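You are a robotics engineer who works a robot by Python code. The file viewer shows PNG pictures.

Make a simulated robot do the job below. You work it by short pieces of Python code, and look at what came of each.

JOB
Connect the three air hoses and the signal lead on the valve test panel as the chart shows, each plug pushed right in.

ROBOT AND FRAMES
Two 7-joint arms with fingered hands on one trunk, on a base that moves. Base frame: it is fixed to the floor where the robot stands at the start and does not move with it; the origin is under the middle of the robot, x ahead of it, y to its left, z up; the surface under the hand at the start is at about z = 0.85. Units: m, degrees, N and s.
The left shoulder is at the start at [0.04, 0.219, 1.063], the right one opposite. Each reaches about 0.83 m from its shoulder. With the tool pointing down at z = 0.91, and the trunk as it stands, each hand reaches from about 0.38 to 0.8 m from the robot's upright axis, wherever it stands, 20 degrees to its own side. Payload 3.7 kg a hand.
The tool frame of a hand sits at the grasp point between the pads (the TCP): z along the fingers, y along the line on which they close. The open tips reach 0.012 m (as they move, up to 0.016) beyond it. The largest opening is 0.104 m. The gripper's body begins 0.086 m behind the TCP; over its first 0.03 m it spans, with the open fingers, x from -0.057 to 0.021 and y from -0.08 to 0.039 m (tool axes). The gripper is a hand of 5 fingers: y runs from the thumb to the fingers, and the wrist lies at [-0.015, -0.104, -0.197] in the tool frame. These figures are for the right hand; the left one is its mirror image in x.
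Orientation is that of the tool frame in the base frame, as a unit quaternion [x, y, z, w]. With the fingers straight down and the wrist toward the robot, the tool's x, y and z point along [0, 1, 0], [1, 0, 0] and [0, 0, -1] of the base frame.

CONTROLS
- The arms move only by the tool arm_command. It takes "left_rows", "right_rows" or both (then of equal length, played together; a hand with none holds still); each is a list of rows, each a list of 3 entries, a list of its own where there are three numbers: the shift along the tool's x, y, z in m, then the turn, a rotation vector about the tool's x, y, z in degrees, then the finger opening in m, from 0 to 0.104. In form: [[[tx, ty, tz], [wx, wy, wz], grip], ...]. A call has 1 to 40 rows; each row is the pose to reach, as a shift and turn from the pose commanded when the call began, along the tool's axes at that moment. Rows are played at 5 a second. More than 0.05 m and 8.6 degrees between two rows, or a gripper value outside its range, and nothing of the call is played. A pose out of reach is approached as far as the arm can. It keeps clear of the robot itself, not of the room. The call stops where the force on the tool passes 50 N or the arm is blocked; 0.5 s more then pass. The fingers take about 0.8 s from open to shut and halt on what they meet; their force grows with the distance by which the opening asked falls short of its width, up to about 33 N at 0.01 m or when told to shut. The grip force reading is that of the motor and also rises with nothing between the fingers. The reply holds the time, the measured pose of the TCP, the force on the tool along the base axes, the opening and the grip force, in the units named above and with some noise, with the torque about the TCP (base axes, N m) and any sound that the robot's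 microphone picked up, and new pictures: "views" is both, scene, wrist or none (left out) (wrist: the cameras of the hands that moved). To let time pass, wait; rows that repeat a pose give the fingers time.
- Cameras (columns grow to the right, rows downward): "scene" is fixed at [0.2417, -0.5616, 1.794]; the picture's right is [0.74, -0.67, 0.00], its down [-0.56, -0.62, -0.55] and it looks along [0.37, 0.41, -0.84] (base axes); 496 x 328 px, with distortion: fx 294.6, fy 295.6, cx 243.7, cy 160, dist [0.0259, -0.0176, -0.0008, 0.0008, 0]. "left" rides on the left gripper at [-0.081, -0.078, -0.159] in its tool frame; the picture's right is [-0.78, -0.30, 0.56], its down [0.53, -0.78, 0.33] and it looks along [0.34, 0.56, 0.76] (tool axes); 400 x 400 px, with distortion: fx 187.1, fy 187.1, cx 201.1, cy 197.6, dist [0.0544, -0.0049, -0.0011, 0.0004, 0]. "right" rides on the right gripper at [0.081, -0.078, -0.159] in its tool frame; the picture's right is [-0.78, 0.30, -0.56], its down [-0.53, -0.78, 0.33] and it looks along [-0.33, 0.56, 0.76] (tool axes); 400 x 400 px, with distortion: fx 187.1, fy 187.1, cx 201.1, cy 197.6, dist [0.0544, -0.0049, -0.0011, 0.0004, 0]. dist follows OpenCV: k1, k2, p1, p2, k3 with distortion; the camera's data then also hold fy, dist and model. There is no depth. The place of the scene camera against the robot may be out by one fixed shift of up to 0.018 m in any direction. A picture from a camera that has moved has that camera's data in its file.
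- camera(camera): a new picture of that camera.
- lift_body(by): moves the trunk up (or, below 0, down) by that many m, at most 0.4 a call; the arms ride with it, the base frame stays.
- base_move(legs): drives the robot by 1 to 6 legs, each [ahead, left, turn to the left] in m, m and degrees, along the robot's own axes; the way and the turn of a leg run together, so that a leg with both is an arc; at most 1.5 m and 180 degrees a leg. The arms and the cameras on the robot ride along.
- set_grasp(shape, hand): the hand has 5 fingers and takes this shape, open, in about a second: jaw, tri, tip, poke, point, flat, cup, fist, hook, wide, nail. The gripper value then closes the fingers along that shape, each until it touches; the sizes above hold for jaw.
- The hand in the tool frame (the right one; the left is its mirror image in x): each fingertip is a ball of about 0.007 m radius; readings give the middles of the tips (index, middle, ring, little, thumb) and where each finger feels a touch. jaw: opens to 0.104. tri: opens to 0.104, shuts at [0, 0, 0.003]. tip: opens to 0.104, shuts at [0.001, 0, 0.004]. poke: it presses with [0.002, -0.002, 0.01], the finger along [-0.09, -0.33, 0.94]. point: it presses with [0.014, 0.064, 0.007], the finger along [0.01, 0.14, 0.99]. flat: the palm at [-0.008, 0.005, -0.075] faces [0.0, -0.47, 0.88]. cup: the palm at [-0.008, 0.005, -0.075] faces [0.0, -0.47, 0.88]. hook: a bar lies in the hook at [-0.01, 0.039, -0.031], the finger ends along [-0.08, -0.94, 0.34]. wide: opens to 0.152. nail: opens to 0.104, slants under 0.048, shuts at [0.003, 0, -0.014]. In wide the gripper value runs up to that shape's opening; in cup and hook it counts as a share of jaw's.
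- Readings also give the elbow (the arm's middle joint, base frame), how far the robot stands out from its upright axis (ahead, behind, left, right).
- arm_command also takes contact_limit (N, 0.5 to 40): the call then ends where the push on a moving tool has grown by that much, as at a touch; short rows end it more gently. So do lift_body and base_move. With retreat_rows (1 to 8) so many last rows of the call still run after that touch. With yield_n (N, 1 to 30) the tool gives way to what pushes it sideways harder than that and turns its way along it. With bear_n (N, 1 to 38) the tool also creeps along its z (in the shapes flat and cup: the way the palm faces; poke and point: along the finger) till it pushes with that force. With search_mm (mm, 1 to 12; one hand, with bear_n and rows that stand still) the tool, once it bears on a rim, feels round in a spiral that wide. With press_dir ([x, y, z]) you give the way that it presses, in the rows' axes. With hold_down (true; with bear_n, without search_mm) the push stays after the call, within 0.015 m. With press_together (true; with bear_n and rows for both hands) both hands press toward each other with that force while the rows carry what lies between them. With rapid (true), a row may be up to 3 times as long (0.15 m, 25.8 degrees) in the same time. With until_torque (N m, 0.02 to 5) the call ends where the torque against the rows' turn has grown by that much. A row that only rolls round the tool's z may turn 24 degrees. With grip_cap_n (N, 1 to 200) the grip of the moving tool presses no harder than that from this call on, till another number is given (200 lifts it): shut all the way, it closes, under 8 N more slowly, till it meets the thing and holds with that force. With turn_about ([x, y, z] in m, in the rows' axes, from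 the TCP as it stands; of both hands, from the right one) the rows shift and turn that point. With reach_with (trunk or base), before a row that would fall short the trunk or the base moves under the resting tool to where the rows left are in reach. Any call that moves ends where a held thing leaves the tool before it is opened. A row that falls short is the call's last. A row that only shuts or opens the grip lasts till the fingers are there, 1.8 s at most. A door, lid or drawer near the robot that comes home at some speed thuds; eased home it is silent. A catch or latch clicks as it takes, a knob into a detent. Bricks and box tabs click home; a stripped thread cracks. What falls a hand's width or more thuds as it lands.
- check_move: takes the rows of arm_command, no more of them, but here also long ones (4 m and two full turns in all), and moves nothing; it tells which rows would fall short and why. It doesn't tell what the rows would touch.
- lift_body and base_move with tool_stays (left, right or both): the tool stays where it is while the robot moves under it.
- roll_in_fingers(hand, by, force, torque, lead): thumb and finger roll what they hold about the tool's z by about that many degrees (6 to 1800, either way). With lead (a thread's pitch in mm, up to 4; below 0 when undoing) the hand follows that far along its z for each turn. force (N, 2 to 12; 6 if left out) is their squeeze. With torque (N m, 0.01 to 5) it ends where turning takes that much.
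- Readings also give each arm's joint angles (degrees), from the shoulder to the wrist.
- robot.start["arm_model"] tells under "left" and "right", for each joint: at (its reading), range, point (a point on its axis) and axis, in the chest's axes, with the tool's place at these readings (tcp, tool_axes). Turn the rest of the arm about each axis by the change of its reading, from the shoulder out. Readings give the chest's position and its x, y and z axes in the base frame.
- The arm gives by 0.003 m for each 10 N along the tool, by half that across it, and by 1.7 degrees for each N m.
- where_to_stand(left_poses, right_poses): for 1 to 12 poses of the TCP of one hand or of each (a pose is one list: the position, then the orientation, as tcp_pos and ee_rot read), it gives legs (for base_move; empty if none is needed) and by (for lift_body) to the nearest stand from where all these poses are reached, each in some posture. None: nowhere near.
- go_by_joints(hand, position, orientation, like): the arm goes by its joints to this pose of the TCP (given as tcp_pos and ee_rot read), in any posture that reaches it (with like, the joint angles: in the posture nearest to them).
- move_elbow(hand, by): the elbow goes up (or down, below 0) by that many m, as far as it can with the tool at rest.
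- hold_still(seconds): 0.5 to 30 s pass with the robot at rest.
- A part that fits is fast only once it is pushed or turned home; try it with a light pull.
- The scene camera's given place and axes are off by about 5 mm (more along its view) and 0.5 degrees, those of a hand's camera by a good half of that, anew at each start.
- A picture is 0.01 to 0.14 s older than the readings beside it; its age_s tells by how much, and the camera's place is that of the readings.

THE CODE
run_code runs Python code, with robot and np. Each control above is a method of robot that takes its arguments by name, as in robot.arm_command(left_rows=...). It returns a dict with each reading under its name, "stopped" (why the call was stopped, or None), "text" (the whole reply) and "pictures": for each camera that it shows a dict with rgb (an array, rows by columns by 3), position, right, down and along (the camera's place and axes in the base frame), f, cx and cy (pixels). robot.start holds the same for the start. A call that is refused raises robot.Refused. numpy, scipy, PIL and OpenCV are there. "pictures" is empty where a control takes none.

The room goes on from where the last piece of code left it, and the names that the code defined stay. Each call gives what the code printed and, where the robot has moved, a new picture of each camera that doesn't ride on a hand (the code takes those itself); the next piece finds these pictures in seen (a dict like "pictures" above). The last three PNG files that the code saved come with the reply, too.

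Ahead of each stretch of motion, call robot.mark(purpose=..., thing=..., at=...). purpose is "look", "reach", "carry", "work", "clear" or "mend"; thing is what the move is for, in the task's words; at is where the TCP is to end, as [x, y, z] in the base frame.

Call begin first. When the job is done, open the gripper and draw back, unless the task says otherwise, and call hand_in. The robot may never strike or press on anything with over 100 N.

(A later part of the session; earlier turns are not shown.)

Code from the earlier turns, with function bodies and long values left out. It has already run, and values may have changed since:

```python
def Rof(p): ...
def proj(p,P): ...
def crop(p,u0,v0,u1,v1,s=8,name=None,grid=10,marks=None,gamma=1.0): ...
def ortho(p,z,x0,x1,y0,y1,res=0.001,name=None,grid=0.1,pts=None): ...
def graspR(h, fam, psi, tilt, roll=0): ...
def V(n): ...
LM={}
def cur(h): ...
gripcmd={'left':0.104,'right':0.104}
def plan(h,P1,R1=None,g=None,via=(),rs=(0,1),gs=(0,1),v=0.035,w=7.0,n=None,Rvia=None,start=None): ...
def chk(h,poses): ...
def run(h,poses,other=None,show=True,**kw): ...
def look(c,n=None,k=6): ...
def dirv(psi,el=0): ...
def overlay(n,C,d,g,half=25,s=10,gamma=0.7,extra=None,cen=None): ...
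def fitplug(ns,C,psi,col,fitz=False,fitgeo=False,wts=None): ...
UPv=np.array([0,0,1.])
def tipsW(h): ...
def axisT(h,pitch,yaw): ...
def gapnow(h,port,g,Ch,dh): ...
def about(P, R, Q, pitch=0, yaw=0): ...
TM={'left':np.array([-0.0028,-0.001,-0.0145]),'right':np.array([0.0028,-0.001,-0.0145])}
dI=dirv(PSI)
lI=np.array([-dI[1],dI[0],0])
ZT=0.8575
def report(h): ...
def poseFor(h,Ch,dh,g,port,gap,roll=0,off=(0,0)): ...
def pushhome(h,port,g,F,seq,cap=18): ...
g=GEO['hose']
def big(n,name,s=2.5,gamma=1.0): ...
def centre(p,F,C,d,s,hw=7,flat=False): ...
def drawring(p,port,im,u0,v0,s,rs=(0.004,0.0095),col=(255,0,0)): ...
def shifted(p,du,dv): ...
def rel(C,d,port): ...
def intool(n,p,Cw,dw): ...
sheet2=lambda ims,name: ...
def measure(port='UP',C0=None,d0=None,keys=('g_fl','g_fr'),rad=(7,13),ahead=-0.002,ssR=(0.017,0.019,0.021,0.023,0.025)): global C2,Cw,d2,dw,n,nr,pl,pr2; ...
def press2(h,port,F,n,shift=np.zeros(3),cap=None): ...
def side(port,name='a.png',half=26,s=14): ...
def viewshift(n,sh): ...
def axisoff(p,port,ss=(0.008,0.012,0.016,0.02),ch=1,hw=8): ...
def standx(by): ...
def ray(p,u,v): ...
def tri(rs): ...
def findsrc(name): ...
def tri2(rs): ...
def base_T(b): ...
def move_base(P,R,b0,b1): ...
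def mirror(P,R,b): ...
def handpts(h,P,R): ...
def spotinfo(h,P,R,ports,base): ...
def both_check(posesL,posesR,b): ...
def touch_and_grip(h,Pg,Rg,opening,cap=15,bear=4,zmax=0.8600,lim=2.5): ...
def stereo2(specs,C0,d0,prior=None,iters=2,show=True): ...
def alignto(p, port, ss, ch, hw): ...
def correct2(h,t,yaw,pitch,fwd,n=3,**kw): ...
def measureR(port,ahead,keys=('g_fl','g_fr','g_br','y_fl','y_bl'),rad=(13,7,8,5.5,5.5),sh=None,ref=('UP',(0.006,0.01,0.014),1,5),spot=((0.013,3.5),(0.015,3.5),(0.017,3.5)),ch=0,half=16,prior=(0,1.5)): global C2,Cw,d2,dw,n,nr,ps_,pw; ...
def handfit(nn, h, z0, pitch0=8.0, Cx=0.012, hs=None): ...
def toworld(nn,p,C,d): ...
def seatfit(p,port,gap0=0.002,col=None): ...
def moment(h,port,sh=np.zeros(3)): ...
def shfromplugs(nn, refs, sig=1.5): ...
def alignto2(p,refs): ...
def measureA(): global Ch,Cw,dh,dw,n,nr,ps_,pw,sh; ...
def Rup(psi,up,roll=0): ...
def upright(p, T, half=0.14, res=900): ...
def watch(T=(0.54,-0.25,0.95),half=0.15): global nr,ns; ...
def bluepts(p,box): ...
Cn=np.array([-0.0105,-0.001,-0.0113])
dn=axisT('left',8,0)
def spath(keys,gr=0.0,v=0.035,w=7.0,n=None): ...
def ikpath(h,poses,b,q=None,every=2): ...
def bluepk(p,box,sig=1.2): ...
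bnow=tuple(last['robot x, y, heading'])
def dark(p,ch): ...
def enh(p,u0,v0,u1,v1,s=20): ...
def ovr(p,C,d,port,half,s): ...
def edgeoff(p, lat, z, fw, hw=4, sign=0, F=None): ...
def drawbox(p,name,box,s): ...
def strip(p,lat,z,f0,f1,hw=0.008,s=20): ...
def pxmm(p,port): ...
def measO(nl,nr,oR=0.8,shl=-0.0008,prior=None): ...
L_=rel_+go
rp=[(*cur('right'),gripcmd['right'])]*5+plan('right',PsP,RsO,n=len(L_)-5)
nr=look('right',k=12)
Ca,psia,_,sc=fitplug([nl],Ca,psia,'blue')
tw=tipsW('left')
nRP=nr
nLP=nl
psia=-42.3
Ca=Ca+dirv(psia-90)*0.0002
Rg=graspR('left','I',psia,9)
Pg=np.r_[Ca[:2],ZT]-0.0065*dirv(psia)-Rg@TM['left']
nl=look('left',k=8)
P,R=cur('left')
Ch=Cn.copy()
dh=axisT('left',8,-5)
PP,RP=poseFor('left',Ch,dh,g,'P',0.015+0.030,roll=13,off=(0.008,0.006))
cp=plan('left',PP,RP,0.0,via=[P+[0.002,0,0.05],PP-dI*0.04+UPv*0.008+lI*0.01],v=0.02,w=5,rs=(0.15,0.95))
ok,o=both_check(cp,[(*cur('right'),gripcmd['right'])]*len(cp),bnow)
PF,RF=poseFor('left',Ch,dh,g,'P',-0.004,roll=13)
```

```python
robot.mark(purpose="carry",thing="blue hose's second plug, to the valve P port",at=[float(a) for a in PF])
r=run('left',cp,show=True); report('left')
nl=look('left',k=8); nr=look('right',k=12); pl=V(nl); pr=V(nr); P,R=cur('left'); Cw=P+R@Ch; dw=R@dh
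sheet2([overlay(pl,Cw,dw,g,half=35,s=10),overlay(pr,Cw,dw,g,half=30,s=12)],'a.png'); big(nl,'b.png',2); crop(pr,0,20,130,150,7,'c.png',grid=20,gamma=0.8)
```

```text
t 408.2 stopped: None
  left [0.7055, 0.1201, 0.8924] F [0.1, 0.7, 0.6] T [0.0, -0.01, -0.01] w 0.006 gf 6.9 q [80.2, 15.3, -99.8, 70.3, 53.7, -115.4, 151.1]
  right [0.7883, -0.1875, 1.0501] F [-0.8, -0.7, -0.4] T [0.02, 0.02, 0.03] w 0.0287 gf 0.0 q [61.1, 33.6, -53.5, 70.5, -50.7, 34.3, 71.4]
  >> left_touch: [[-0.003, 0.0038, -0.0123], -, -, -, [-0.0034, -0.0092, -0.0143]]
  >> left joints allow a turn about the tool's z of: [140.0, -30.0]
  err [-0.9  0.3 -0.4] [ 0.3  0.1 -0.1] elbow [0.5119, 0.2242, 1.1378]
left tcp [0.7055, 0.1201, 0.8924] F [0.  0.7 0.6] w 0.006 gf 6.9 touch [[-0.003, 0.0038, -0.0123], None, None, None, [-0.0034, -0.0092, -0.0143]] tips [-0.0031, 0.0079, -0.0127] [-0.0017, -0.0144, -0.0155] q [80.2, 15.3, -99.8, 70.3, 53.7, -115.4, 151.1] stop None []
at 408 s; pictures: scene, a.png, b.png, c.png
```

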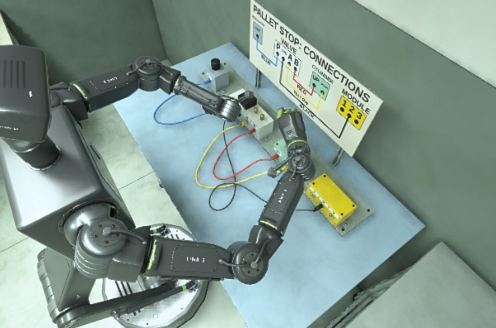

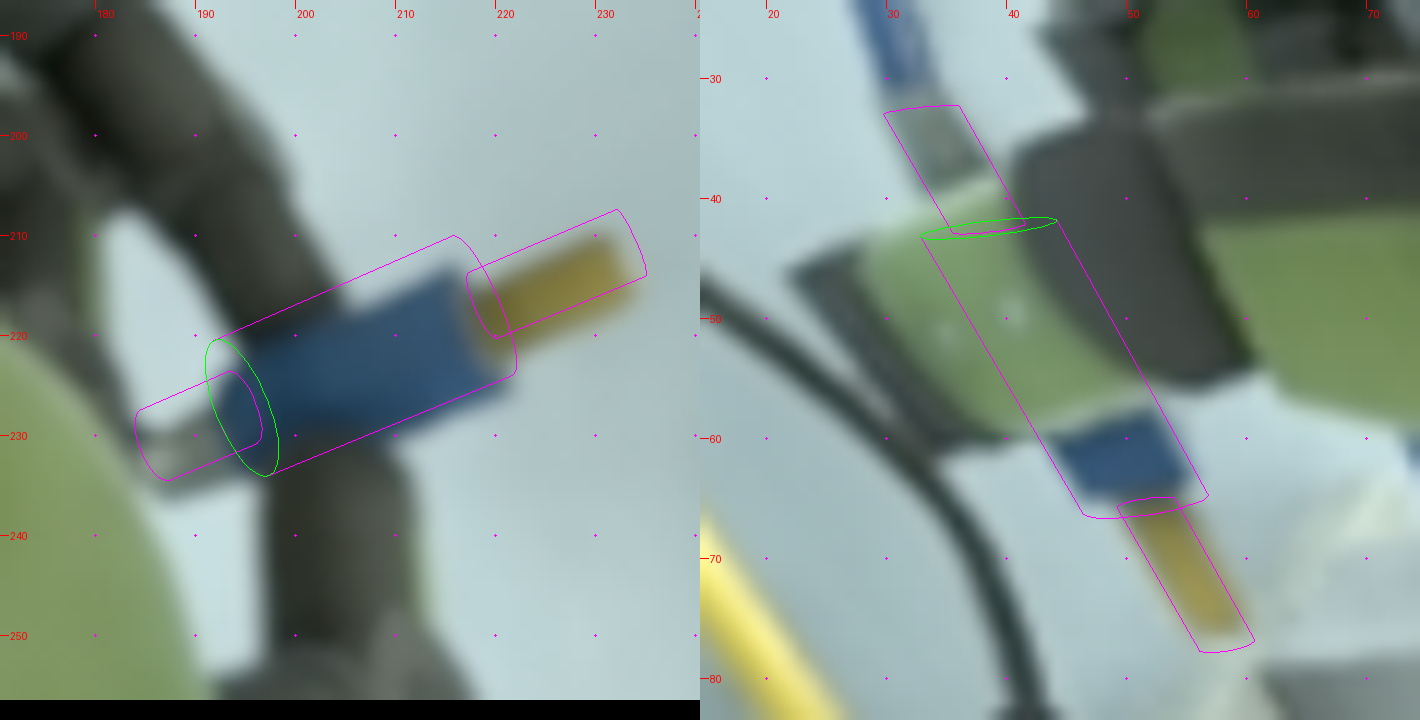

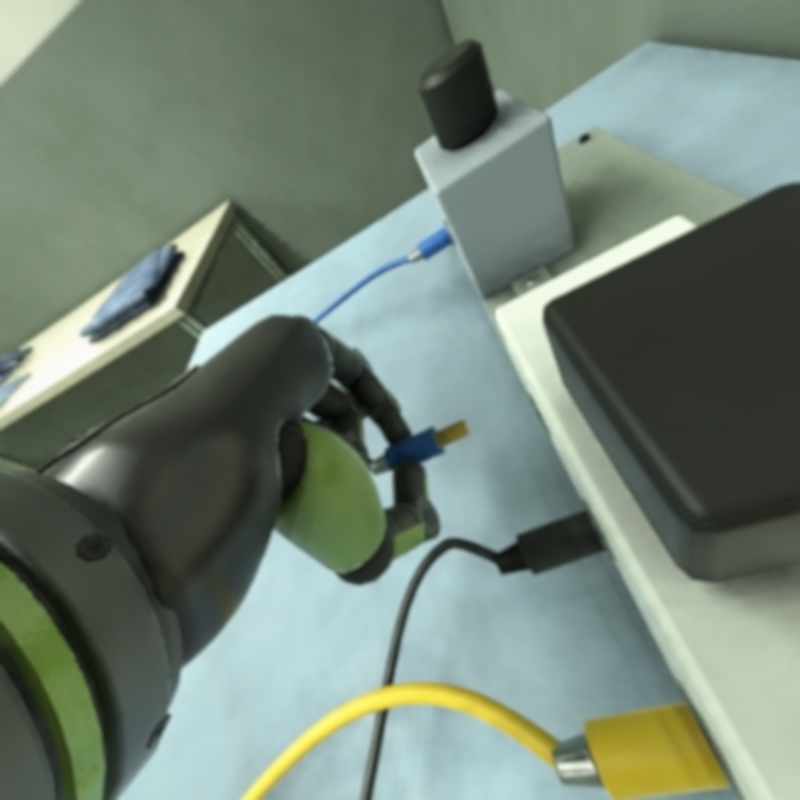

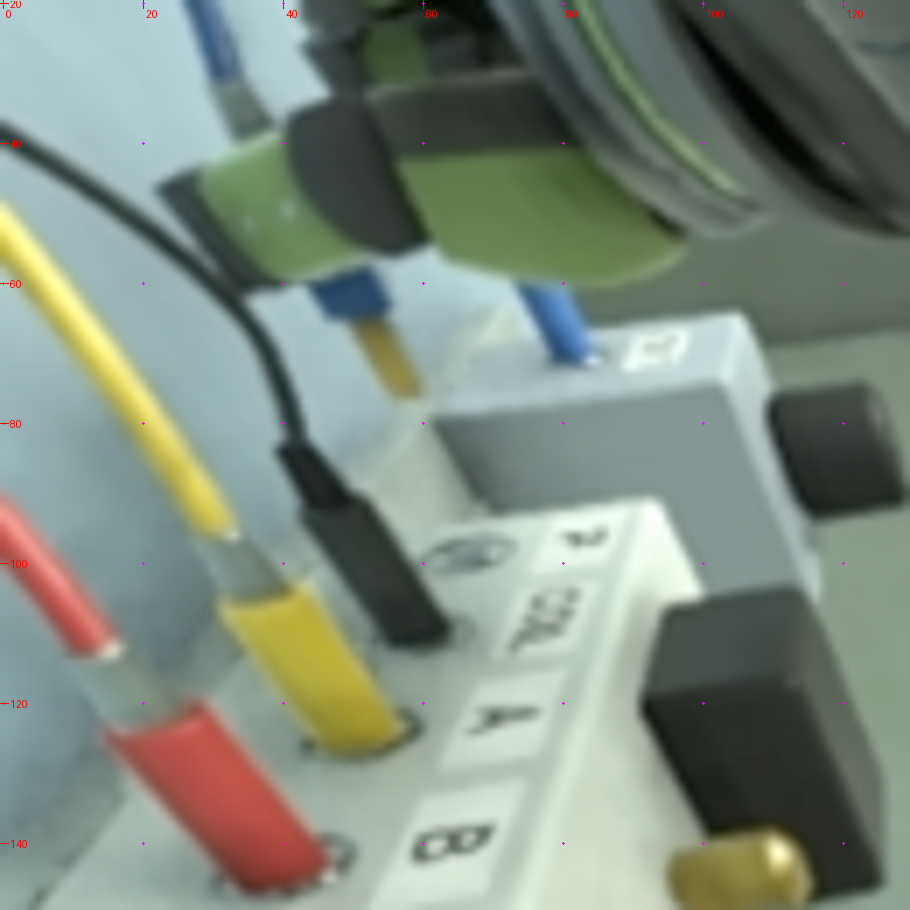

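```python
print([j['range'] for j in robot.start['arm_model']['left']['joints']] if 'joints' in robot.start['arm_model']['left'] else robot.start['arm_model']['left'])
REF=[('COIL',(0.008,0.012,0.016),1,8),('A',(0.01,0.014,0.018),2,11)]
pRP=V(nRP)
for port,ss_,ch,hw in REF+[('OUT',(0.012,0.016,0.02),0,6)]: print(axisoff(pRP,port,ss=ss_,ch=ch,hw=hw)/pxmm(pRP,port)[1])
uP=proj(pRP,LM['P'])[0]; print(uP,pxmm(pRP,'P'))
im=enh(pRP,56,90,80,108,28); drawring(pRP,'P',im,56,90,28)
pLP=V(nLP); im2=crop(pLP,345,52,400,100,12,None,grid=10); drawring(pLP,'P',im2,345,52,12)
sheet2([im,im2],'a.png')
sh=shfromplugs(nl,[('COIL',(0.014,0.018,0.022),1,14,0.5),('A',(0.018,0.021,0.024),2,28,0.5)])
im3=crop(pl,180,190,400,400,4,None,grid=20); drawring(pl,'COIL',im3,180,190,4); drawring(pl,'A',im3,180,190,4); drawring(pl,'P',im3,180,190,4); im3.save('b.png')
for a,b in [((218,257),(33.5,61.5)),((214,268),(22,46)),((218,263),(28,54))]:
    X,res=tri([(pl,*a),(pr,*b)]); print(np.round(R.T@(X-P),4),np.round(res,1))
```

```text
{'at': [114.69, 12.51, -60.06, 84.58, 74.0, -115.2, 65.33], 'range': [[-66.0, 170.0], [-23.0, 147.0], [-147.0, 147.0], [2.0, 144.0], [-164.0, 164.0], [-115.0, 115.0], [-172.0, 172.0]], 'point': [[0.0386, 0.1523, 0.0004], [0.0386, 0.2209, 0.0003], [0.123, 0.2415, 0.0392], [0.3191, 0.2729, 0.1405], [0.341, 0.2019, 0.201], [0.3501, 0.0385, 0.3144], [0.3832, 0.0384, 0.2705]], 'axis': [[0.0, -1.0, 0.0016], [-0.4189, 0.0015, 0.908], [-0.8865, -0.2174, -0.4086], [0.4612, -0.4885, -0.7407], [-0.0453, 0.8207, -0.5695], [-0.7247, -0.4194, -0.5467], [-0.6028, 0.0016, 0.7979]], 'slides': [False, False, False, False, False, False, False], 'tcp': [0.4548, 0.0231, 0.1173], 'tool_axes': [[-0.0008, 1.0, -0.0026], [1.0, 0.0008, 0.0012], [0.0012, -0.0026, -1.0]]}
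COIL axis off px [[0.74, 9.38], [0.68, 9.57], [0.64, 9.88]]
0.9759138980182704
A axis off px [[0.59, 10.03], [0.64, 10.41], [1.0, 11.08]]
0.9355940332905502
OUT axis off px [[-0.59, 4.15], [-0.67, 4.24], [-0.74, 4.42]]
-1.4735111521043665
[ 66.0698 100.4201] (array([ 0.8604, -0.5096]), np.float64(0.6301757013637853))
COIL 0.06/22.1 COIL -0.27/22.0 COIL -0.58/21.8 A 0.21/41.1 A 0.39/40.2 A 0.67/38.8 
shift left 0.1 up -0.7 [ 0.5 -0.1 -0.7 -0.4 -0.   0.6]
[-0.0094 -0.0349 -0.0113] [[-0. -0.]
 [ 0.  0.]]
[ 0.0031 -0.0385 -0.0107] [[-5.9 -0.8]
 [ 0.4  4.8]]
[-0.0038 -0.0372 -0.0108] [[-4.  -0.6]
 [ 0.3  3.1]]
at 408 s; pictures: a.png, b.png
```

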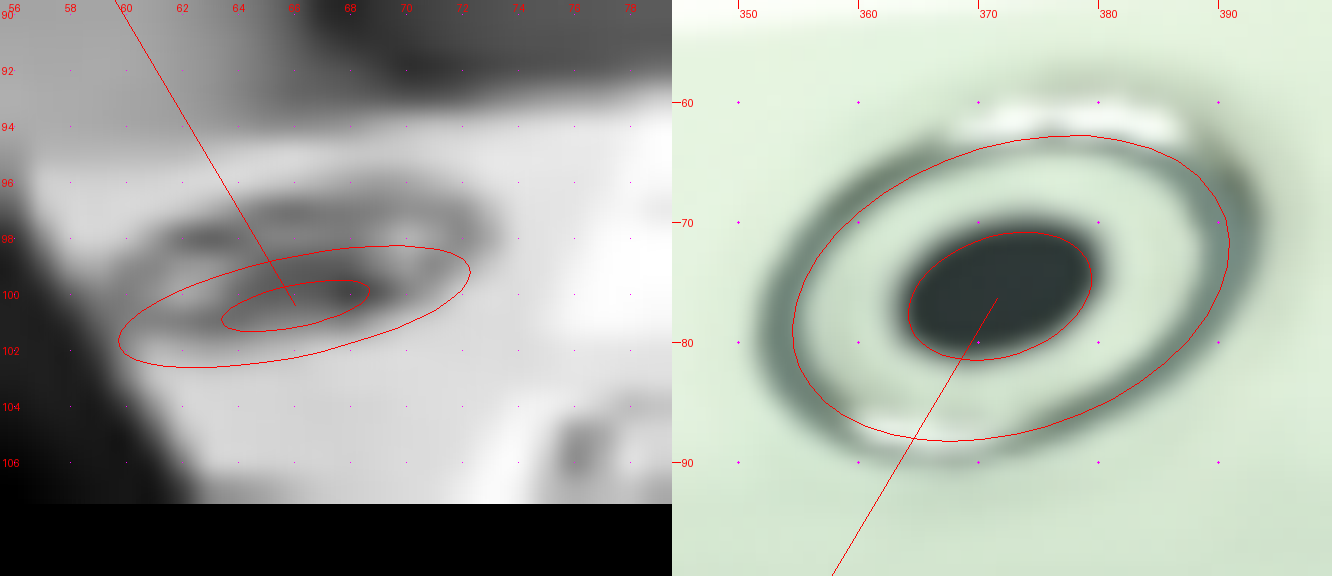

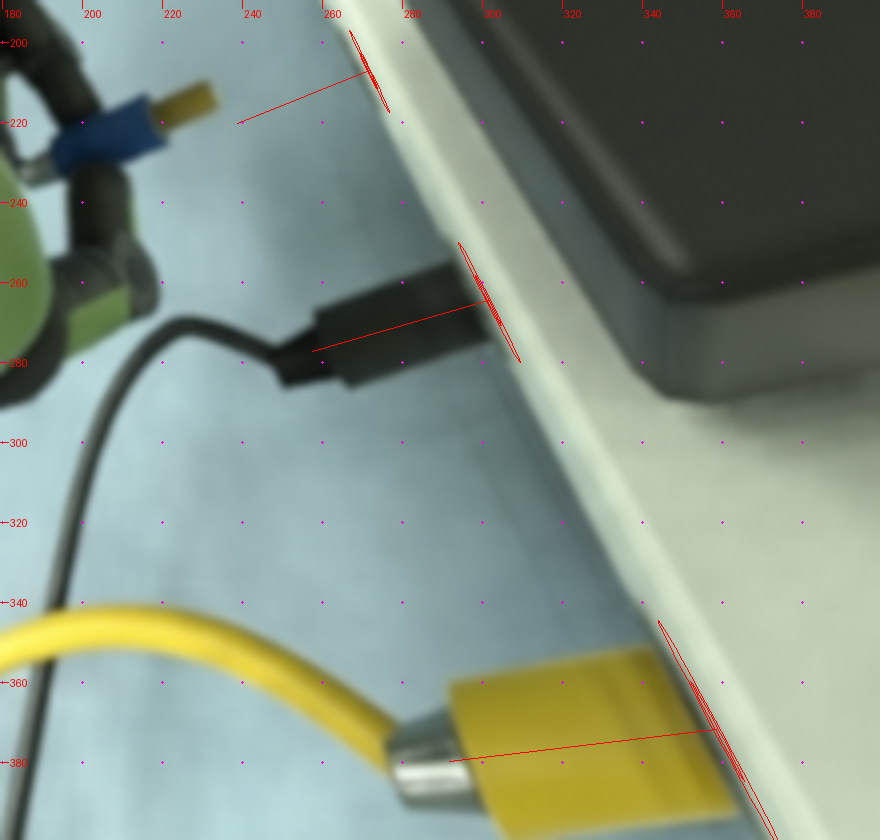

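```python
def measP(nl,nr,extra=0.1,shl=None,hidden=False,show=True):
    global Ch,dh
    pl=V(nl) if shl is None else viewshift(nl,shl)
    pr=V(nr); o=np.mean([axisoff(pr,port,ss=ss_,ch=ch,hw=hw)/pxmm(pr,port)[1] for port,ss_,ch,hw in REF])
    n_,s_=pxmm(pr,'P'); pr=shifted(pr,*((o+extra)*s_*n_)); print('right view shift mm %.2f'%(o+extra))
    Cw,dw=toworld(nl,pl,Ch,dh); print('by hand model:',end=' '); rel(Cw,dw,'P')
    return pl,pr,Cw,dw
pl2,pr2,Cw,dw=measP(nl,nr)
Cw=Cw-lI*0.002-dw*0.0007
specs=[(pl2,dark(pl2,0),[(0.005,10.5,13.8),(0.009,10.5,13.8)],0.3,1.5),(pl2,dark(pl2,2),[(-0.017,6,8.0),(0.0165,7,8.0),(0.019,7,8.0),(0.022,7,8.0),(0.024,7,8.0)],0.3,1.5),
       (pr2,dark(pr2,1),[(-0.021,5.5,None),(0.009,7.5,None),(0.011,7.5,None)],0.3,9),(pr2,dark(pr2,2),[(0.017,4.5,None),(0.020,4.5,None),(0.023,4.5,None),(0.025,4.5,None)],0.3,9)]
C1,d1=stereo2(specs,Cw,dw,iters=3); rel(C1,d1,'P')
Ch,dh=intool(nl,pl2,C1,d1); P,R=cur('left'); print(gapnow('left','P',g,Ch,dh))
sheet2([overlay(pl2,C1,d1,g,half=35,s=10),overlay(pr2,C1,d1,g,half=30,s=12)],'a.png')
```

```text
COIL axis off px [[0.99, 9.22], [0.95, 9.38], [0.88, 9.67]]
A axis off px [[1.07, 9.85], [1.03, 10.49], [1.23, 10.66]]
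right view shift mm 1.48
by hand model: tip: ahead -30.6 left 7.8 up 6.5; axis yaw -0.0 pitch up 0.0
s5:-0.07/13.8 s9:-0.03/13.9 s-17:0.05/8.2 s16:0.00/7.9 s19:0.04/8.0 s22:0.02/8.0 s24:0.03/8.0 s-21:-0.09/5.9 s9:-0.11/9.3 s11:0.39/8.3 s17:0.01/5.4 s20:-0.11/5.2 s23:-0.17/5.0 s25:-0.07/4.7 
res [-0.3 -0.1  0.2 -0.   0.1  0.   0.1 -0.3 -0.3  1.4  0.1 -0.3 -0.5 -0.2]
tip: ahead -31.3 left 6.1 up 5.3; axis yaw 0.8 pitch up 0.5
in hand C [-0.0095 -0.0033 -0.0105] pitch 7.7 yaw -4.0 tip [-0.0372 -0.0053 -0.0068]
gap 46.6 mm, pin tip left 6.4 up 4.3
at 408 s; pictures: a.png
```

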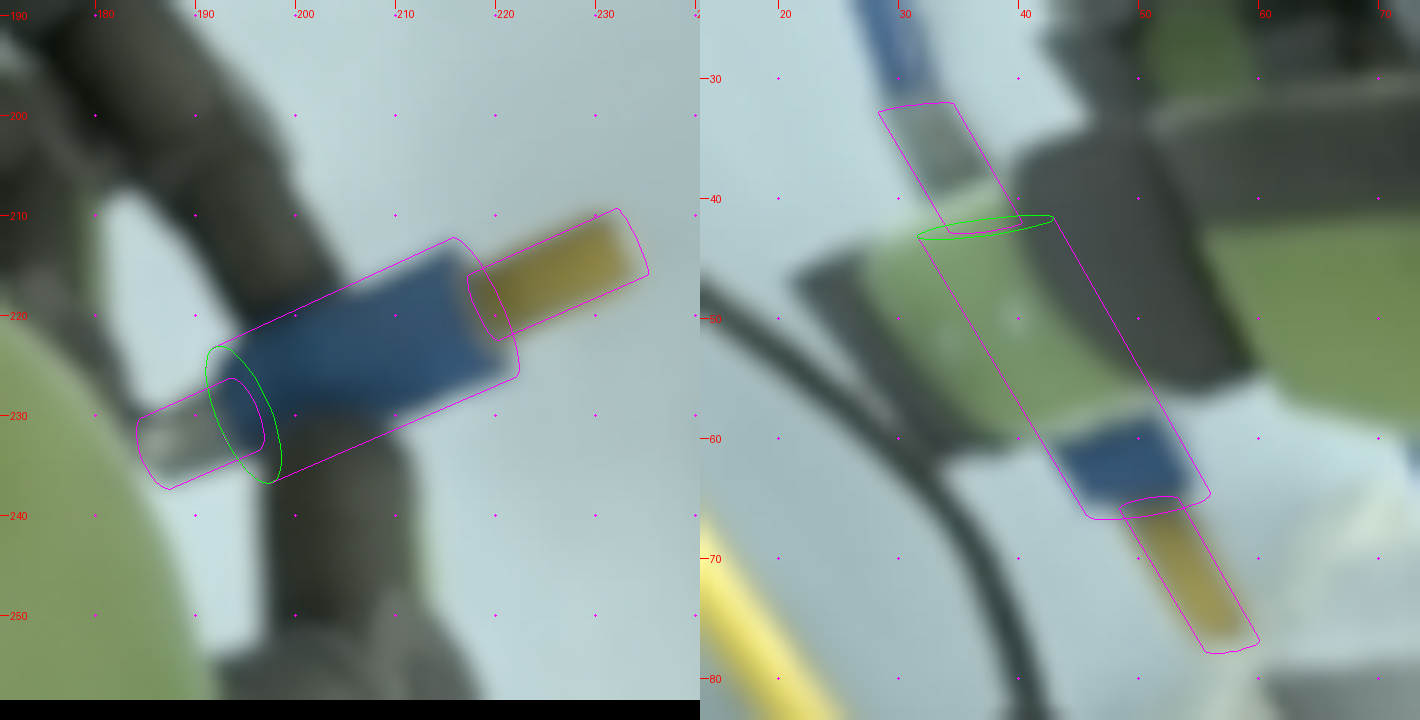

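```python
PP,RP=poseFor('left',Ch,dh,g,'P',0.015+0.0045,roll=8,off=(0.0003,-0.001)); P,R=cur('left')
ap=plan('left',PP,RP,0.0,via=[PP-dI*0.010],v=0.008,w=1.6); chk('left',ap)
r=run('left',ap+[ap[-1]],show=False); report('left'); print(gapnow('left','P',g,Ch,dh))
nl=look('left',k=8); nr=look('right',k=12)
pl2,pr2,Cw,dw=measP(nl,nr)
print('left refs',[axisoff(pl2,port,ss=ss_,ch=ch,hw=hw) for port,ss_,ch,hw in [('COIL',(0.02,0.022,0.024),1,14)]])
for s,hw,ch in [(-0.021,5.5,1),(0.009,7.5,1),(0.0165,4.5,2),(0.0185,4.5,2),(0.0205,4.5,2),(0.0225,4.5,2)]:
    o,w,q=centre(pr2,dark(pr2,ch),Cw,dw,s,hw); print('R s%.0f: %.2f px w %.1f'%(s*1e3,o,w),end='; ')
for s,hw,ch in [(-0.017,6,2),(0.005,10.5,0),(0.009,10.5,0),(0.0165,7,2)]:
    o,w,q=centre(pl2,dark(pl2,ch),Cw,dw,s,hw); print('L s%.0f: %.2f px w %.1f'%(s*1e3,o,w),end='; ')
sheet2([ovr(pl2,Cw,dw,'P',35,10),ovr(pr2,Cw,dw,'P',25,14)],'a.png')
im3=crop(pl2,170,180,400,400,4,None,grid=20); [drawring(pl2,k,im3,170,180,4) for k in ['COIL','A','P']]; im3.save('b.png')
```

```text
6 rows: every row is in reach
left fingertips at the last pose, as now bent (base frame): [[0.734, 0.116, 0.901], [0.714, 0.101, 0.943], [0.697, 0.099, 0.947], [0.685, 0.099, 0.949], [0.732, 0.093, 0.9]]
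left tcp [0.7322, 0.1086, 0.8857] F [ 0.6 -0.   0.1] w 0.0039 gf 6.1 touch [[-0.0031, 0.0046, -0.0117], None, None, None, [-0.0028, -0.0092, -0.0135]] tips [-0.0033, 0.0088, -0.0117] [-0.0021, -0.0144, -0.0154] q [81.2, 13.4, -99.5, 62.9, 55.9, -108.6, 146.4] stop None []
gap 18.6 mm, pin tip left -0.7 up -2.1
COIL axis off px [[1.0, 9.29], [0.82, 9.26], [0.73, 9.73]]
A axis off px [[0.91, 9.58], [0.74, 10.04], [0.95, 10.42]]
right view shift mm 1.26
by hand model: tip: ahead -5.1 left -0.8 up 0.3; axis yaw 0.2 pitch up 0.2
COIL axis off px [[-0.53, 19.44], [-0.73, 19.51], [-0.95, 19.49]]
left refs [np.float64(-0.7381504389328232)]
R s-21: -0.91 px w 5.5; R s9: -1.64 px w 8.2; R s16: -1.03 px w 4.9; R s18: -1.03 px w 4.9; R s20: -1.03 px w 4.9; R s22: -1.00 px w 4.8; L s-17: 0.69 px w 8.1; L s5: -0.81 px w 13.8; L s9: -1.08 px w 13.9; L s16: -1.54 px w 7.7;
at 411 s; pictures: scene, a.png, b.png
```

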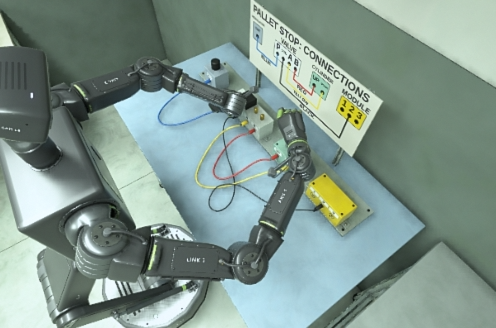

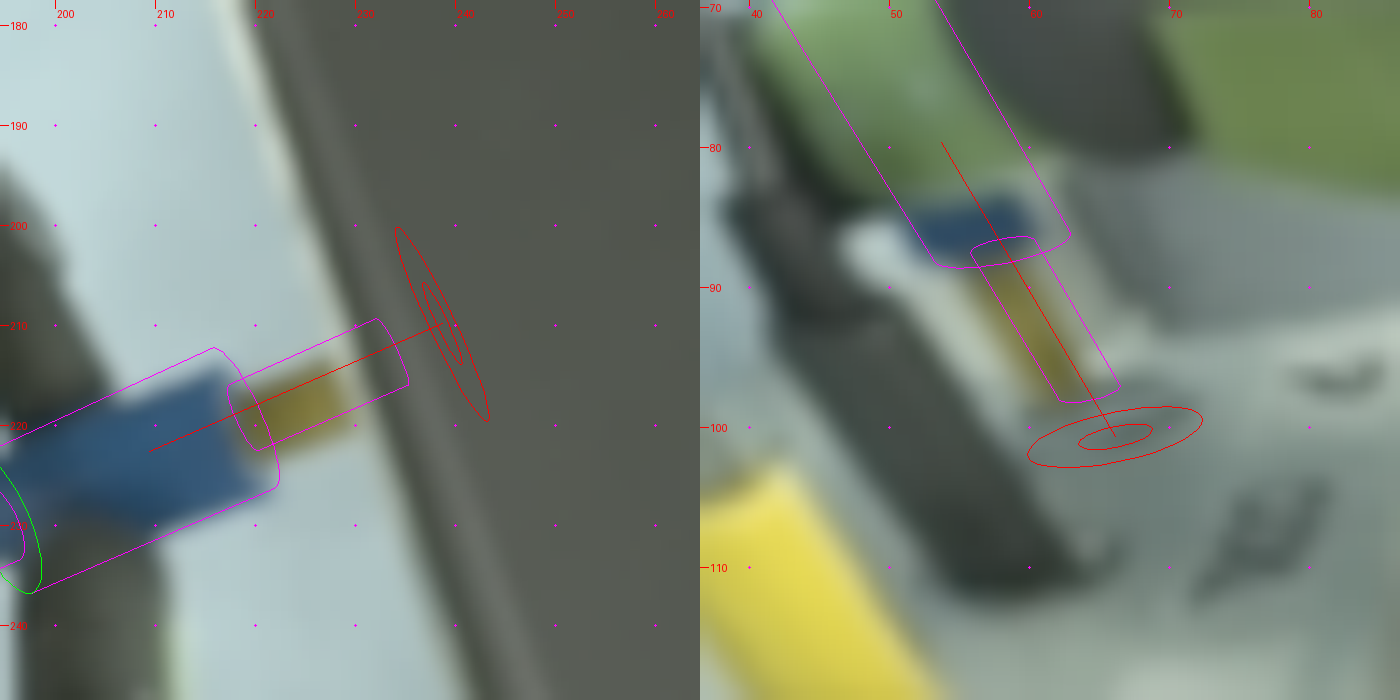

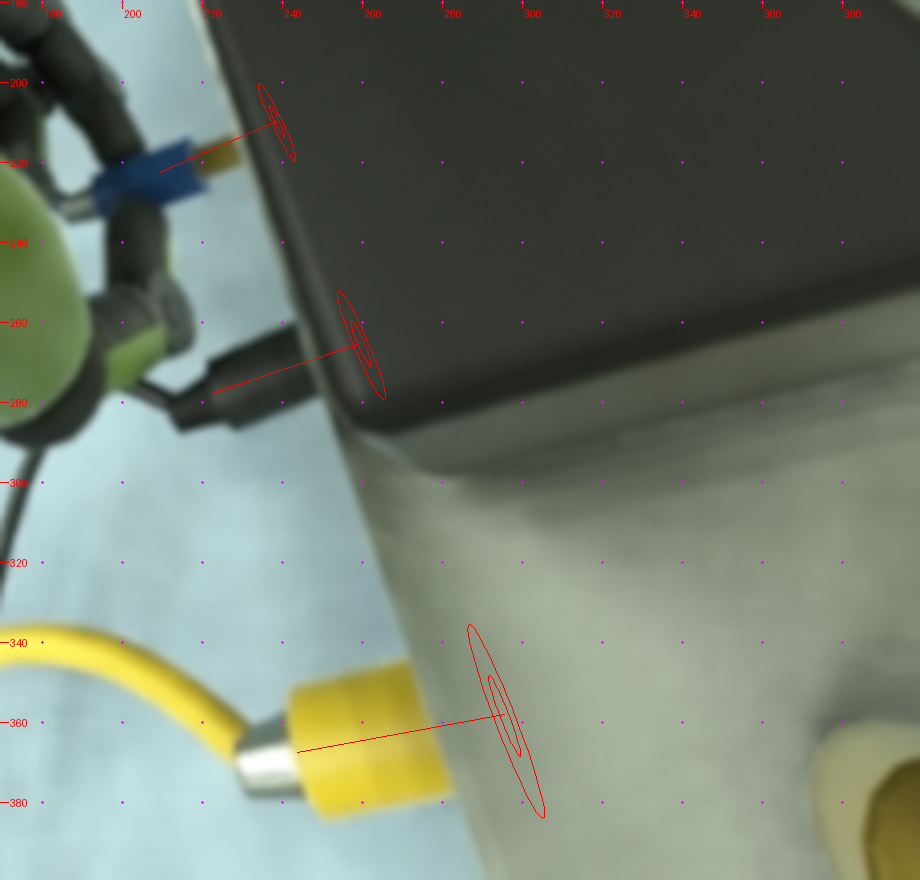

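```python
def fitP(nl,nr,LREF=True):
    global Ch,dh
    pl2,pr2,Cw,dw=measP(nl,nr)
    specs=[(pl2,dark(pl2,0),[(0.003,10.5,13.8),(0.006,10.5,13.8),(0.009,10.5,13.8)],0.3,1.2),(pl2,dark(pl2,2),[(-0.018,6,8.0),(-0.016,6,8.0),(0.0165,7,8.0),(0.018,7,8.0),(0.0195,7,8.0)],0.3,1.0),
       (pr2,dark(pr2,1),[(-0.021,5.5,5.6),(-0.019,5.5,5.6)],0.4,0.8),(pr2,dark(pr2,2),[(0.0165,4.5,4.9),(0.0185,4.5,4.9),(0.0205,4.5,4.9),(0.0225,4.5,4.9)],0.3,0.6)]
    C1,d1=stereo2(specs,Cw,dw,iters=3,prior=(np.degrees(dw[2]),2.0)); t=rel(C1,d1,'P'); Ch,dh=intool(nl,pl2,C1,d1)
    sheet2([ovr(pl2,C1,d1,'P',35,10),ovr(pr2,C1,d1,'P',25,14)],'a.png')
    print('left refs',[axisoff(pl2,port,ss=ss_,ch=ch,hw=hw) for port,ss_,ch,hw in [('COIL',(0.016,0.019,0.022),1,14),('A',(0.017,0.02,0.023),2,24)]])
    return t,d1,pl2,pr2
t,d1,pl2,pr2=fitP(nl,nr)
ortho(V(look('scene')),0.87,0.45,0.85,-0.05,0.45,res=0.0006,grid=0.05,name='b.png')
```

```text
COIL axis off px [[1.0, 9.29], [0.82, 9.26], [0.73, 9.73]]
A axis off px [[0.91, 9.58], [0.74, 10.04], [0.95, 10.42]]
right view shift mm 1.26
by hand model: tip: ahead -5.1 left -0.8 up 0.3; axis yaw 0.2 pitch up 0.2
s3:-0.07/13.8 s6:-0.02/13.9 s9:-0.03/13.9 s-18:-0.00/8.3 s-16:0.11/8.6 s16:0.02/7.7 s18:0.01/7.9 s20:0.04/7.9 s-21:-0.01/5.3 s-19:-0.03/5.6 s16:-0.11/4.7 s18:-0.06/4.7 s20:-0.03/4.7 s22:-0.01/4.4 
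res [-0.3 -0.1 -0.1 -0.   0.3  0.1  0.   0.1 -0.  -0.1 -0.2 -0.   0.1  0.1]
tip: ahead -5.2 left -1.9 up -2.0; axis yaw -4.0 pitch up 0.1
in hand C [-0.0092 -0.0027 -0.0082] pitch 7.3 yaw -8.2 tip [-0.0367 -0.0067 -0.0047]
COIL axis off px [[-0.13, 19.76], [-0.45, 19.5], [-0.73, 19.51]]
A axis off px [[-0.09, 34.24], [-0.2, 34.0], [-0.42, 33.78]]
left refs [np.float64(-0.4344858882997344), np.float64(-0.2377875358964309)]
at 411 s; pictures: a.png, b.png
```

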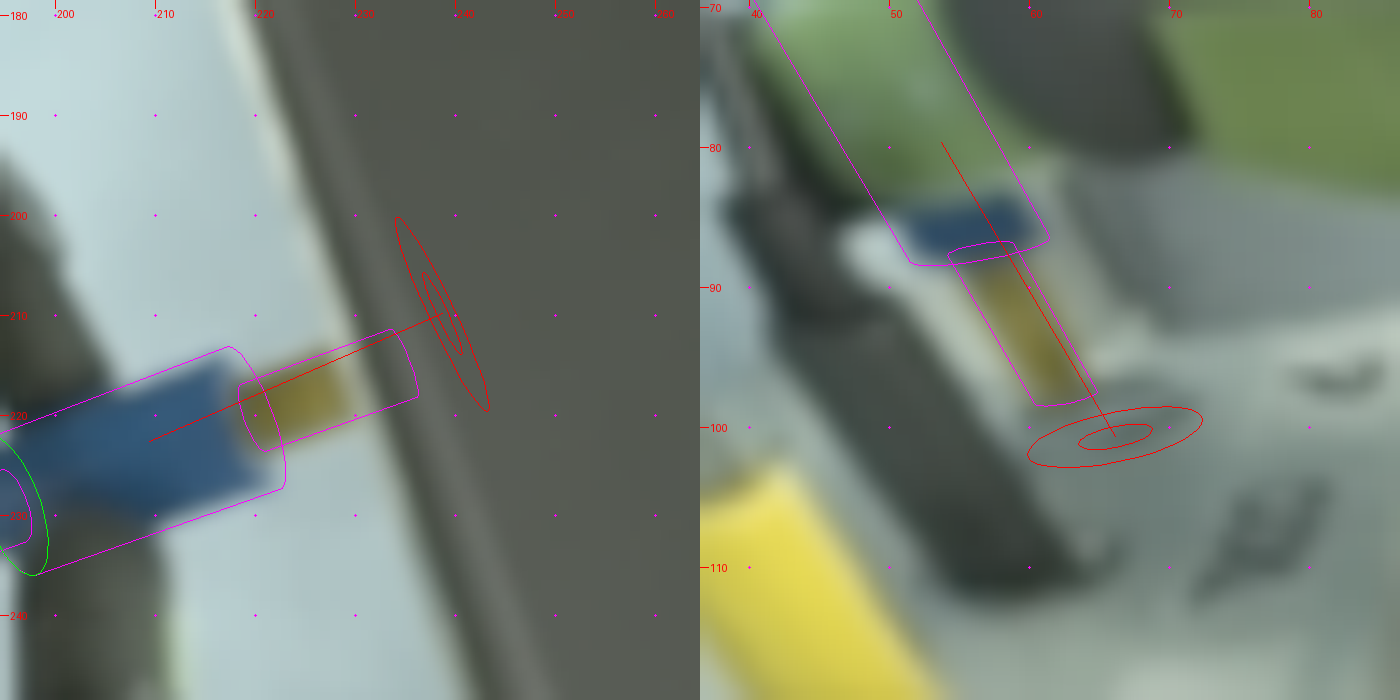

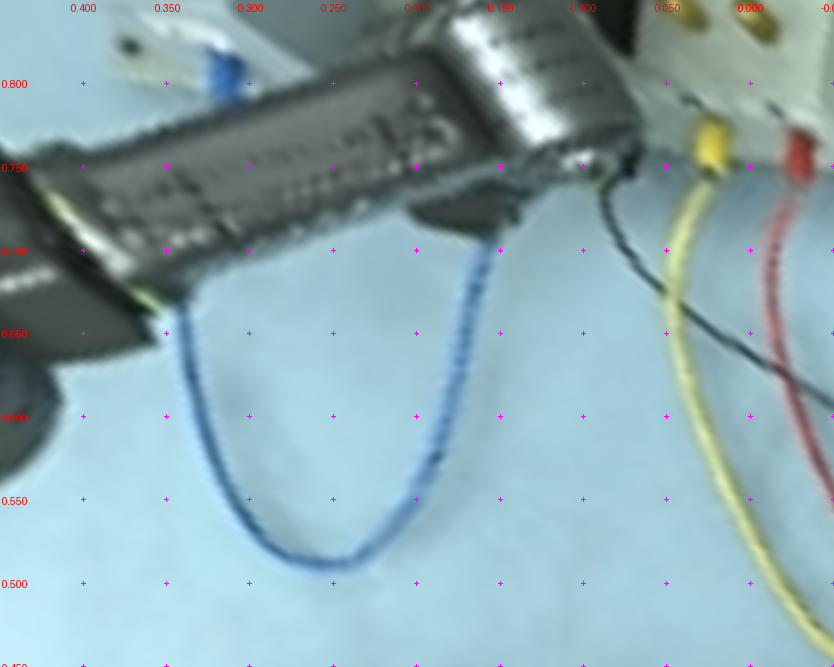

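```python
tt=lI*(-0.0017)+UPv*(-0.002)
P,R=cur('left'); Q=P+R@(Ch+dh*0.028); P1,R1=about(P,R,Q,pitch=0,yaw=3.8); chk('left',plan('left',P1-tt+dI*0.002,R1,0.0,n=3)+[(P1-tt+dI*0.024,R1,0.0)])
correct2('left',tt,3.8,0.0,0.002,n=4); report('left')
nl=look('left',k=8); nr=look('right',k=12); t,d1,pl2,pr2=fitP(nl,nr); print(gapnow('left','P',g,Ch,dh))
```

```text
4 rows: every row is in reach
left fingertips at the last pose, as now bent (base frame): [[0.758, 0.113, 0.902], [0.738, 0.096, 0.945], [0.721, 0.094, 0.949], [0.709, 0.092, 0.951], [0.755, 0.09, 0.902]]
left tcp [0.7326, 0.1087, 0.8873] F [ 0.8  0.3 -0.2] w 0.0039 gf 7.1 touch [[-0.003, 0.005, -0.0119], None, None, None, [-0.003, -0.0096, -0.0127]] tips [-0.0033, 0.0088, -0.0117] [-0.0021, -0.0144, -0.0154] q [81.0, 11.8, -98.6, 59.0, 56.7, -110.1, 147.2] stop None []
COIL axis off px [[0.95, 9.43], [0.97, 9.45], [0.76, 9.6]]
A axis off px [[0.91, 9.76], [0.78, 10.21], [0.89, 10.3]]
right view shift mm 1.28
by hand model: tip: ahead -2.7 left 0.3 up -1.4; axis yaw -0.2 pitch up -0.1
s3:-0.19/13.7 s6:-0.21/13.9 s9:-0.26/13.9 s-18:0.12/8.1 s-16:0.14/8.5 s16:-0.25/7.6 s18:-0.04/8.0 s20:0.57/8.0 s-21:0.05/5.5 s-19:0.01/5.7 s16:-0.01/4.4 s18:0.01/4.2x s20:0.09/4.2x s22:0.18/4.2x 
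res [-0.6 -0.7 -0.8  0.3  0.4 -0.7 -0.   2.   0.1  0.  -0. ]
tip: ahead -2.7 left 0.2 up -0.3; axis yaw 0.7 pitch up -0.4
in hand C [-0.0093 -0.0032 -0.0095] pitch 7.7 yaw -7.3 tip [-0.0368 -0.0067 -0.0057]
COIL axis off px [[-1.19, 19.47], [-1.46, 19.44], [-1.78, 19.25]]
A axis off px [[-0.5, 33.42], [-0.66, 33.27], [-0.95, 33.04]]
left refs [np.float64(-1.4761155816093394), np.float64(-0.70275277268601)]
gap 18.0 mm, pin tip left 0.6 up -1.7
at 412 s; pictures: scene, a.png
```

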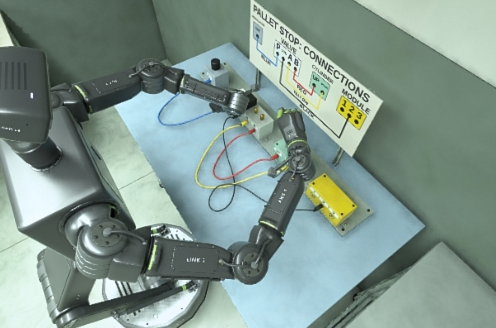

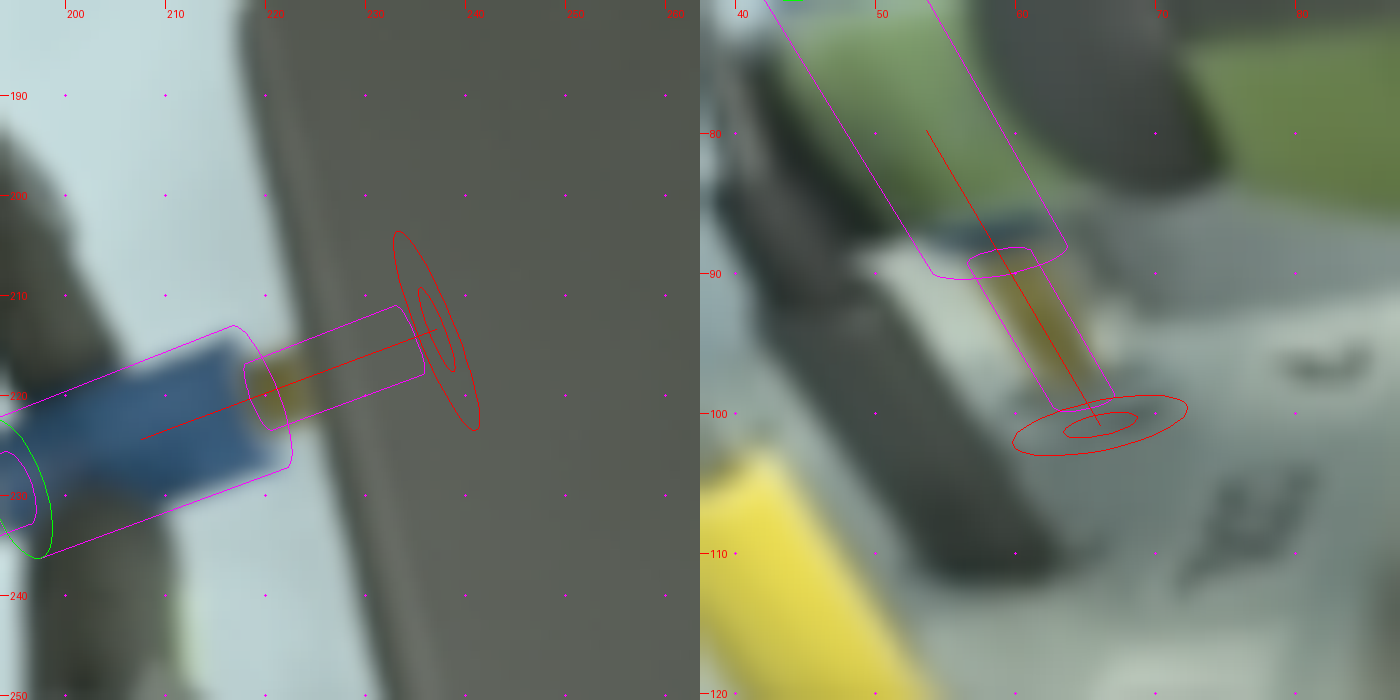

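```python
robot.mark(purpose="work",thing="blue hose plug, push into P",at=[float(a) for a in cur('left')[0]+dI*0.018])
press2('left','P',5,8,shift=-lI*0.0004+UPv*0.0003); moment('left','P')
nl=look('left',k=6); nr=look('right',k=10); pl2,pr2,Cw,dw=measP(nl,nr)
sheet2([ovr(pl2,Cw,dw,'P',35,10),ovr(pr2,Cw,dw,'P',25,14)],'a.png')
```

```text
press 5 : gap 8.6 mm, pin tip left 1.1 up -1.3 mean [-1.5  0.6 -0.5] T [0.0, -0.01, 0.0]
left tcp [0.742, 0.108, 0.8878] F [-1.3  1.4  0.1] w 0.0033 gf 6.9 touch [[-0.0033, 0.0045, -0.0121], None, None, None, [-0.0025, -0.0091, -0.0134]] tips [-0.0028, 0.008, -0.0128] [-0.0021, -0.0144, -0.0154] q [81.0, 10.4, -98.6, 55.7, 56.3, -109.0, 145.4] stop None []
moment at the bore: pitch 0.008 (>0: raise) yaw -0.042 (<0: go left)
COIL axis off px [[1.17, 9.38], [0.93, 9.35], [0.87, 9.76]]
A axis off px [[0.91, 9.66], [0.89, 10.22], [1.0, 10.43]]
right view shift mm 1.40
by hand model: tip: ahead 6.2 left -0.3 up -0.8; axis yaw 0.6 pitch up -0.3
at 414 s; pictures: scene, a.png
```

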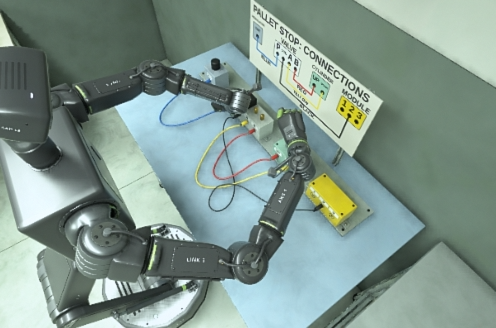

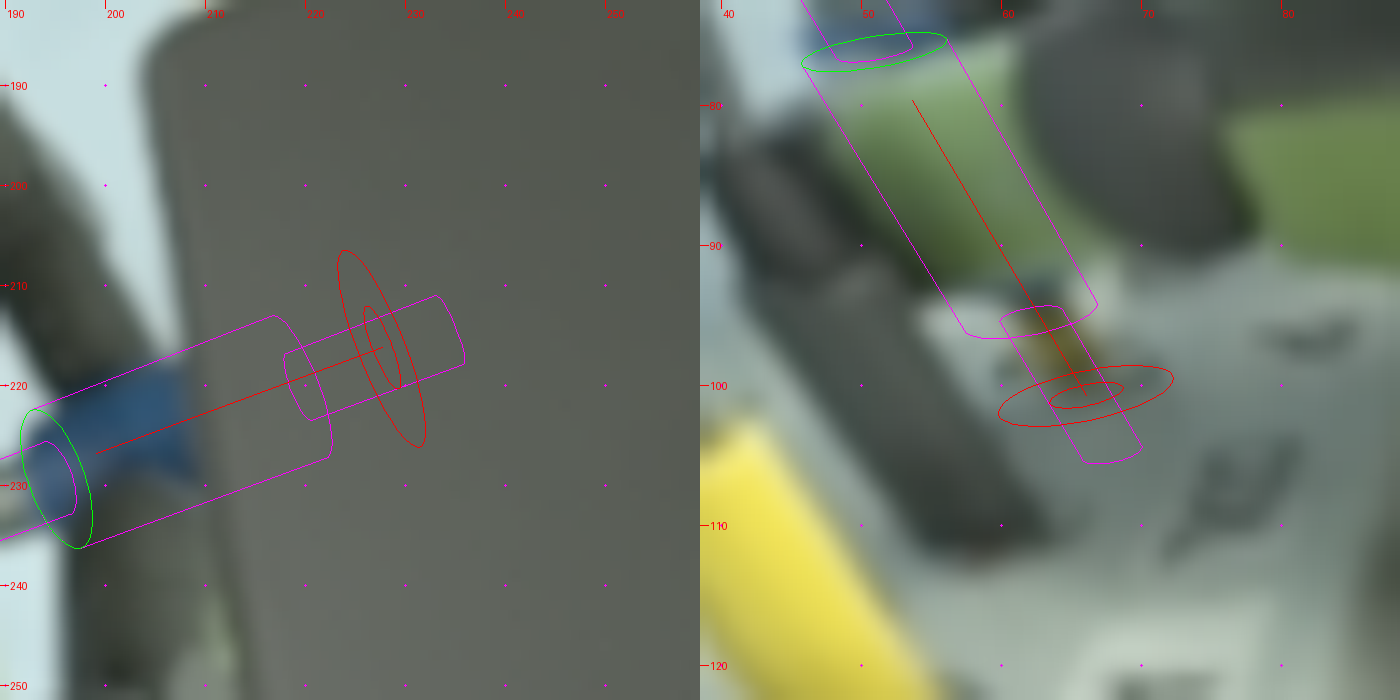

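```python
s=press2('left','P',12,8,cap=18); moment('left','P'); print(s)
nl=look('left',k=4); nr=look('right',k=10); pl2=V(nl); pr2=V(nr); P,R=cur('left'); Cw,dw=P+R@Ch,R@dh
sheet2([ovr(pl2,Cw,dw,'P',35,10),crop(pr2,36,66,92,122,12,None,grid=10,gamma=0.7)],'a.png')
```

```text
press 12 : gap 3.7 mm, pin tip left 2.0 up 0.1 mean [-4.9  0.5 -0.4] T [-0.05, -0.12, -0.04]
left tcp [0.7469, 0.1081, 0.8892] F [-9.2  1.  -0.2] w 0.0035 gf 17.8 touch [[-0.0032, 0.0054, -0.0121], None, None, None, [-0.0024, -0.0092, -0.0129]] tips [-0.0028, 0.008, -0.0128] [-0.0014, -0.0132, -0.0149] q [80.9, 8.8, -98.7, 51.8, 55.9, -108.0, 143.4] stop None []
moment at the bore: pitch -0.040 (>0: raise) yaw -0.023 (<0: go left)
False
at 416 s; pictures: scene, a.png
```

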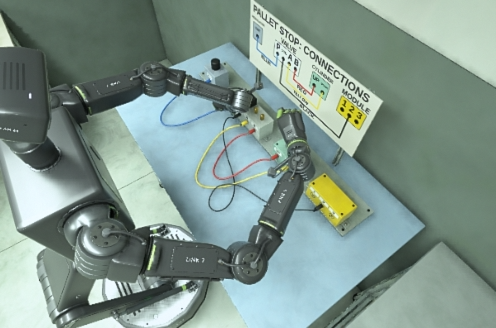

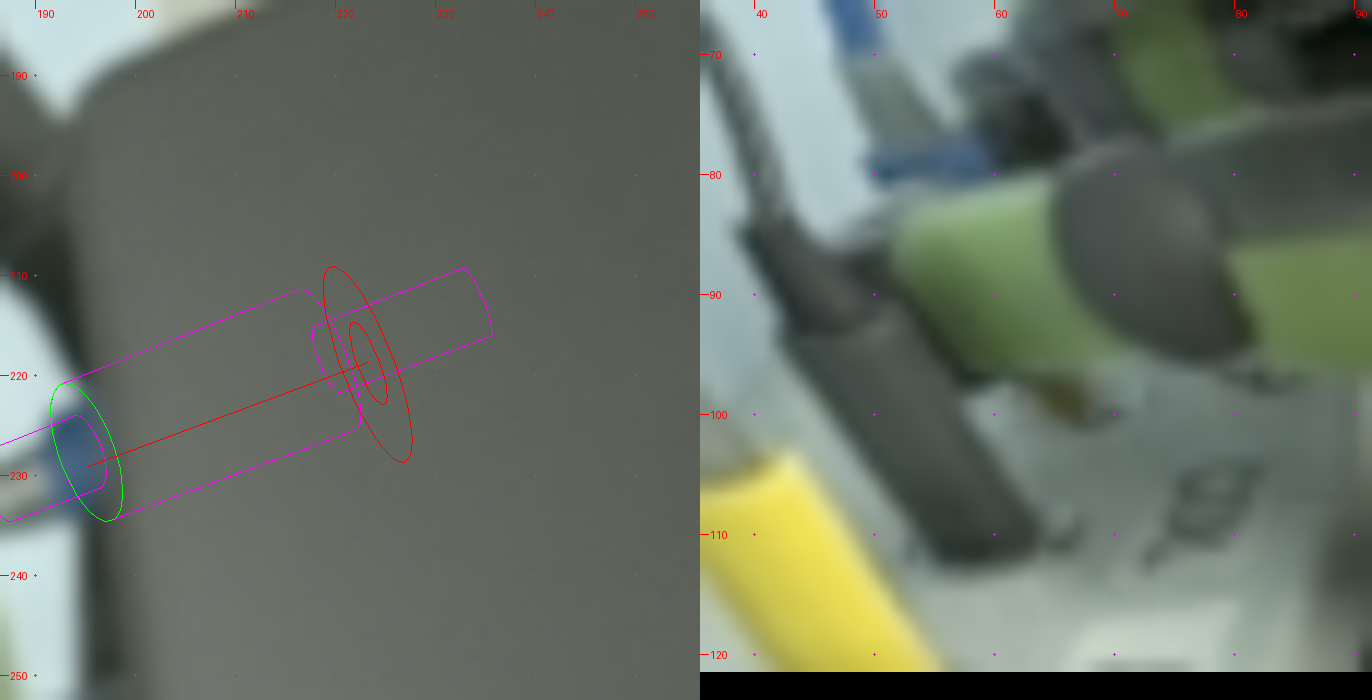

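```python
s=pushhome('left','P',g,17,[(0,0.15),(0,0.3)]+[(0,0.45)]*5,cap=18); moment('left','P'); print(s)
nl=look('left',k=4); nr=look('right',k=10); pl2=V(nl); pr2=V(nr); P,R=cur('left'); Cw,dw=P+R@Ch,R@dh
sheet2([ovr(pl2,Cw,dw,'P',35,10),crop(pr2,36,66,92,122,12,None,grid=10,gamma=0.7)],'a.png')
```

```text
push 17 : gap -1.7 mm, pin tip left 3.1 up 0.9 mean [-10.9   1.6   0.2] T [-0.04, -0.17, -0.03]
left tcp [0.7524, 0.1083, 0.89] F [-14.2   1.7   0.3] w 0.0034 gf 17.8 touch [[-0.0024, 0.0046, -0.0117], None, None, None, [-0.001, -0.0085, -0.0126]] tips [-0.0028, 0.008, -0.0128] [-0.0001, -0.0135, -0.0152] q [80.7, 7.4, -98.7, 48.3, 55.6, -106.8, 141.7] stop None ['heard: snap']
moment at the bore: pitch -0.037 (>0: raise) yaw 0.014 (<0: go left)
True
at 417 s; pictures: scene, a.png
```

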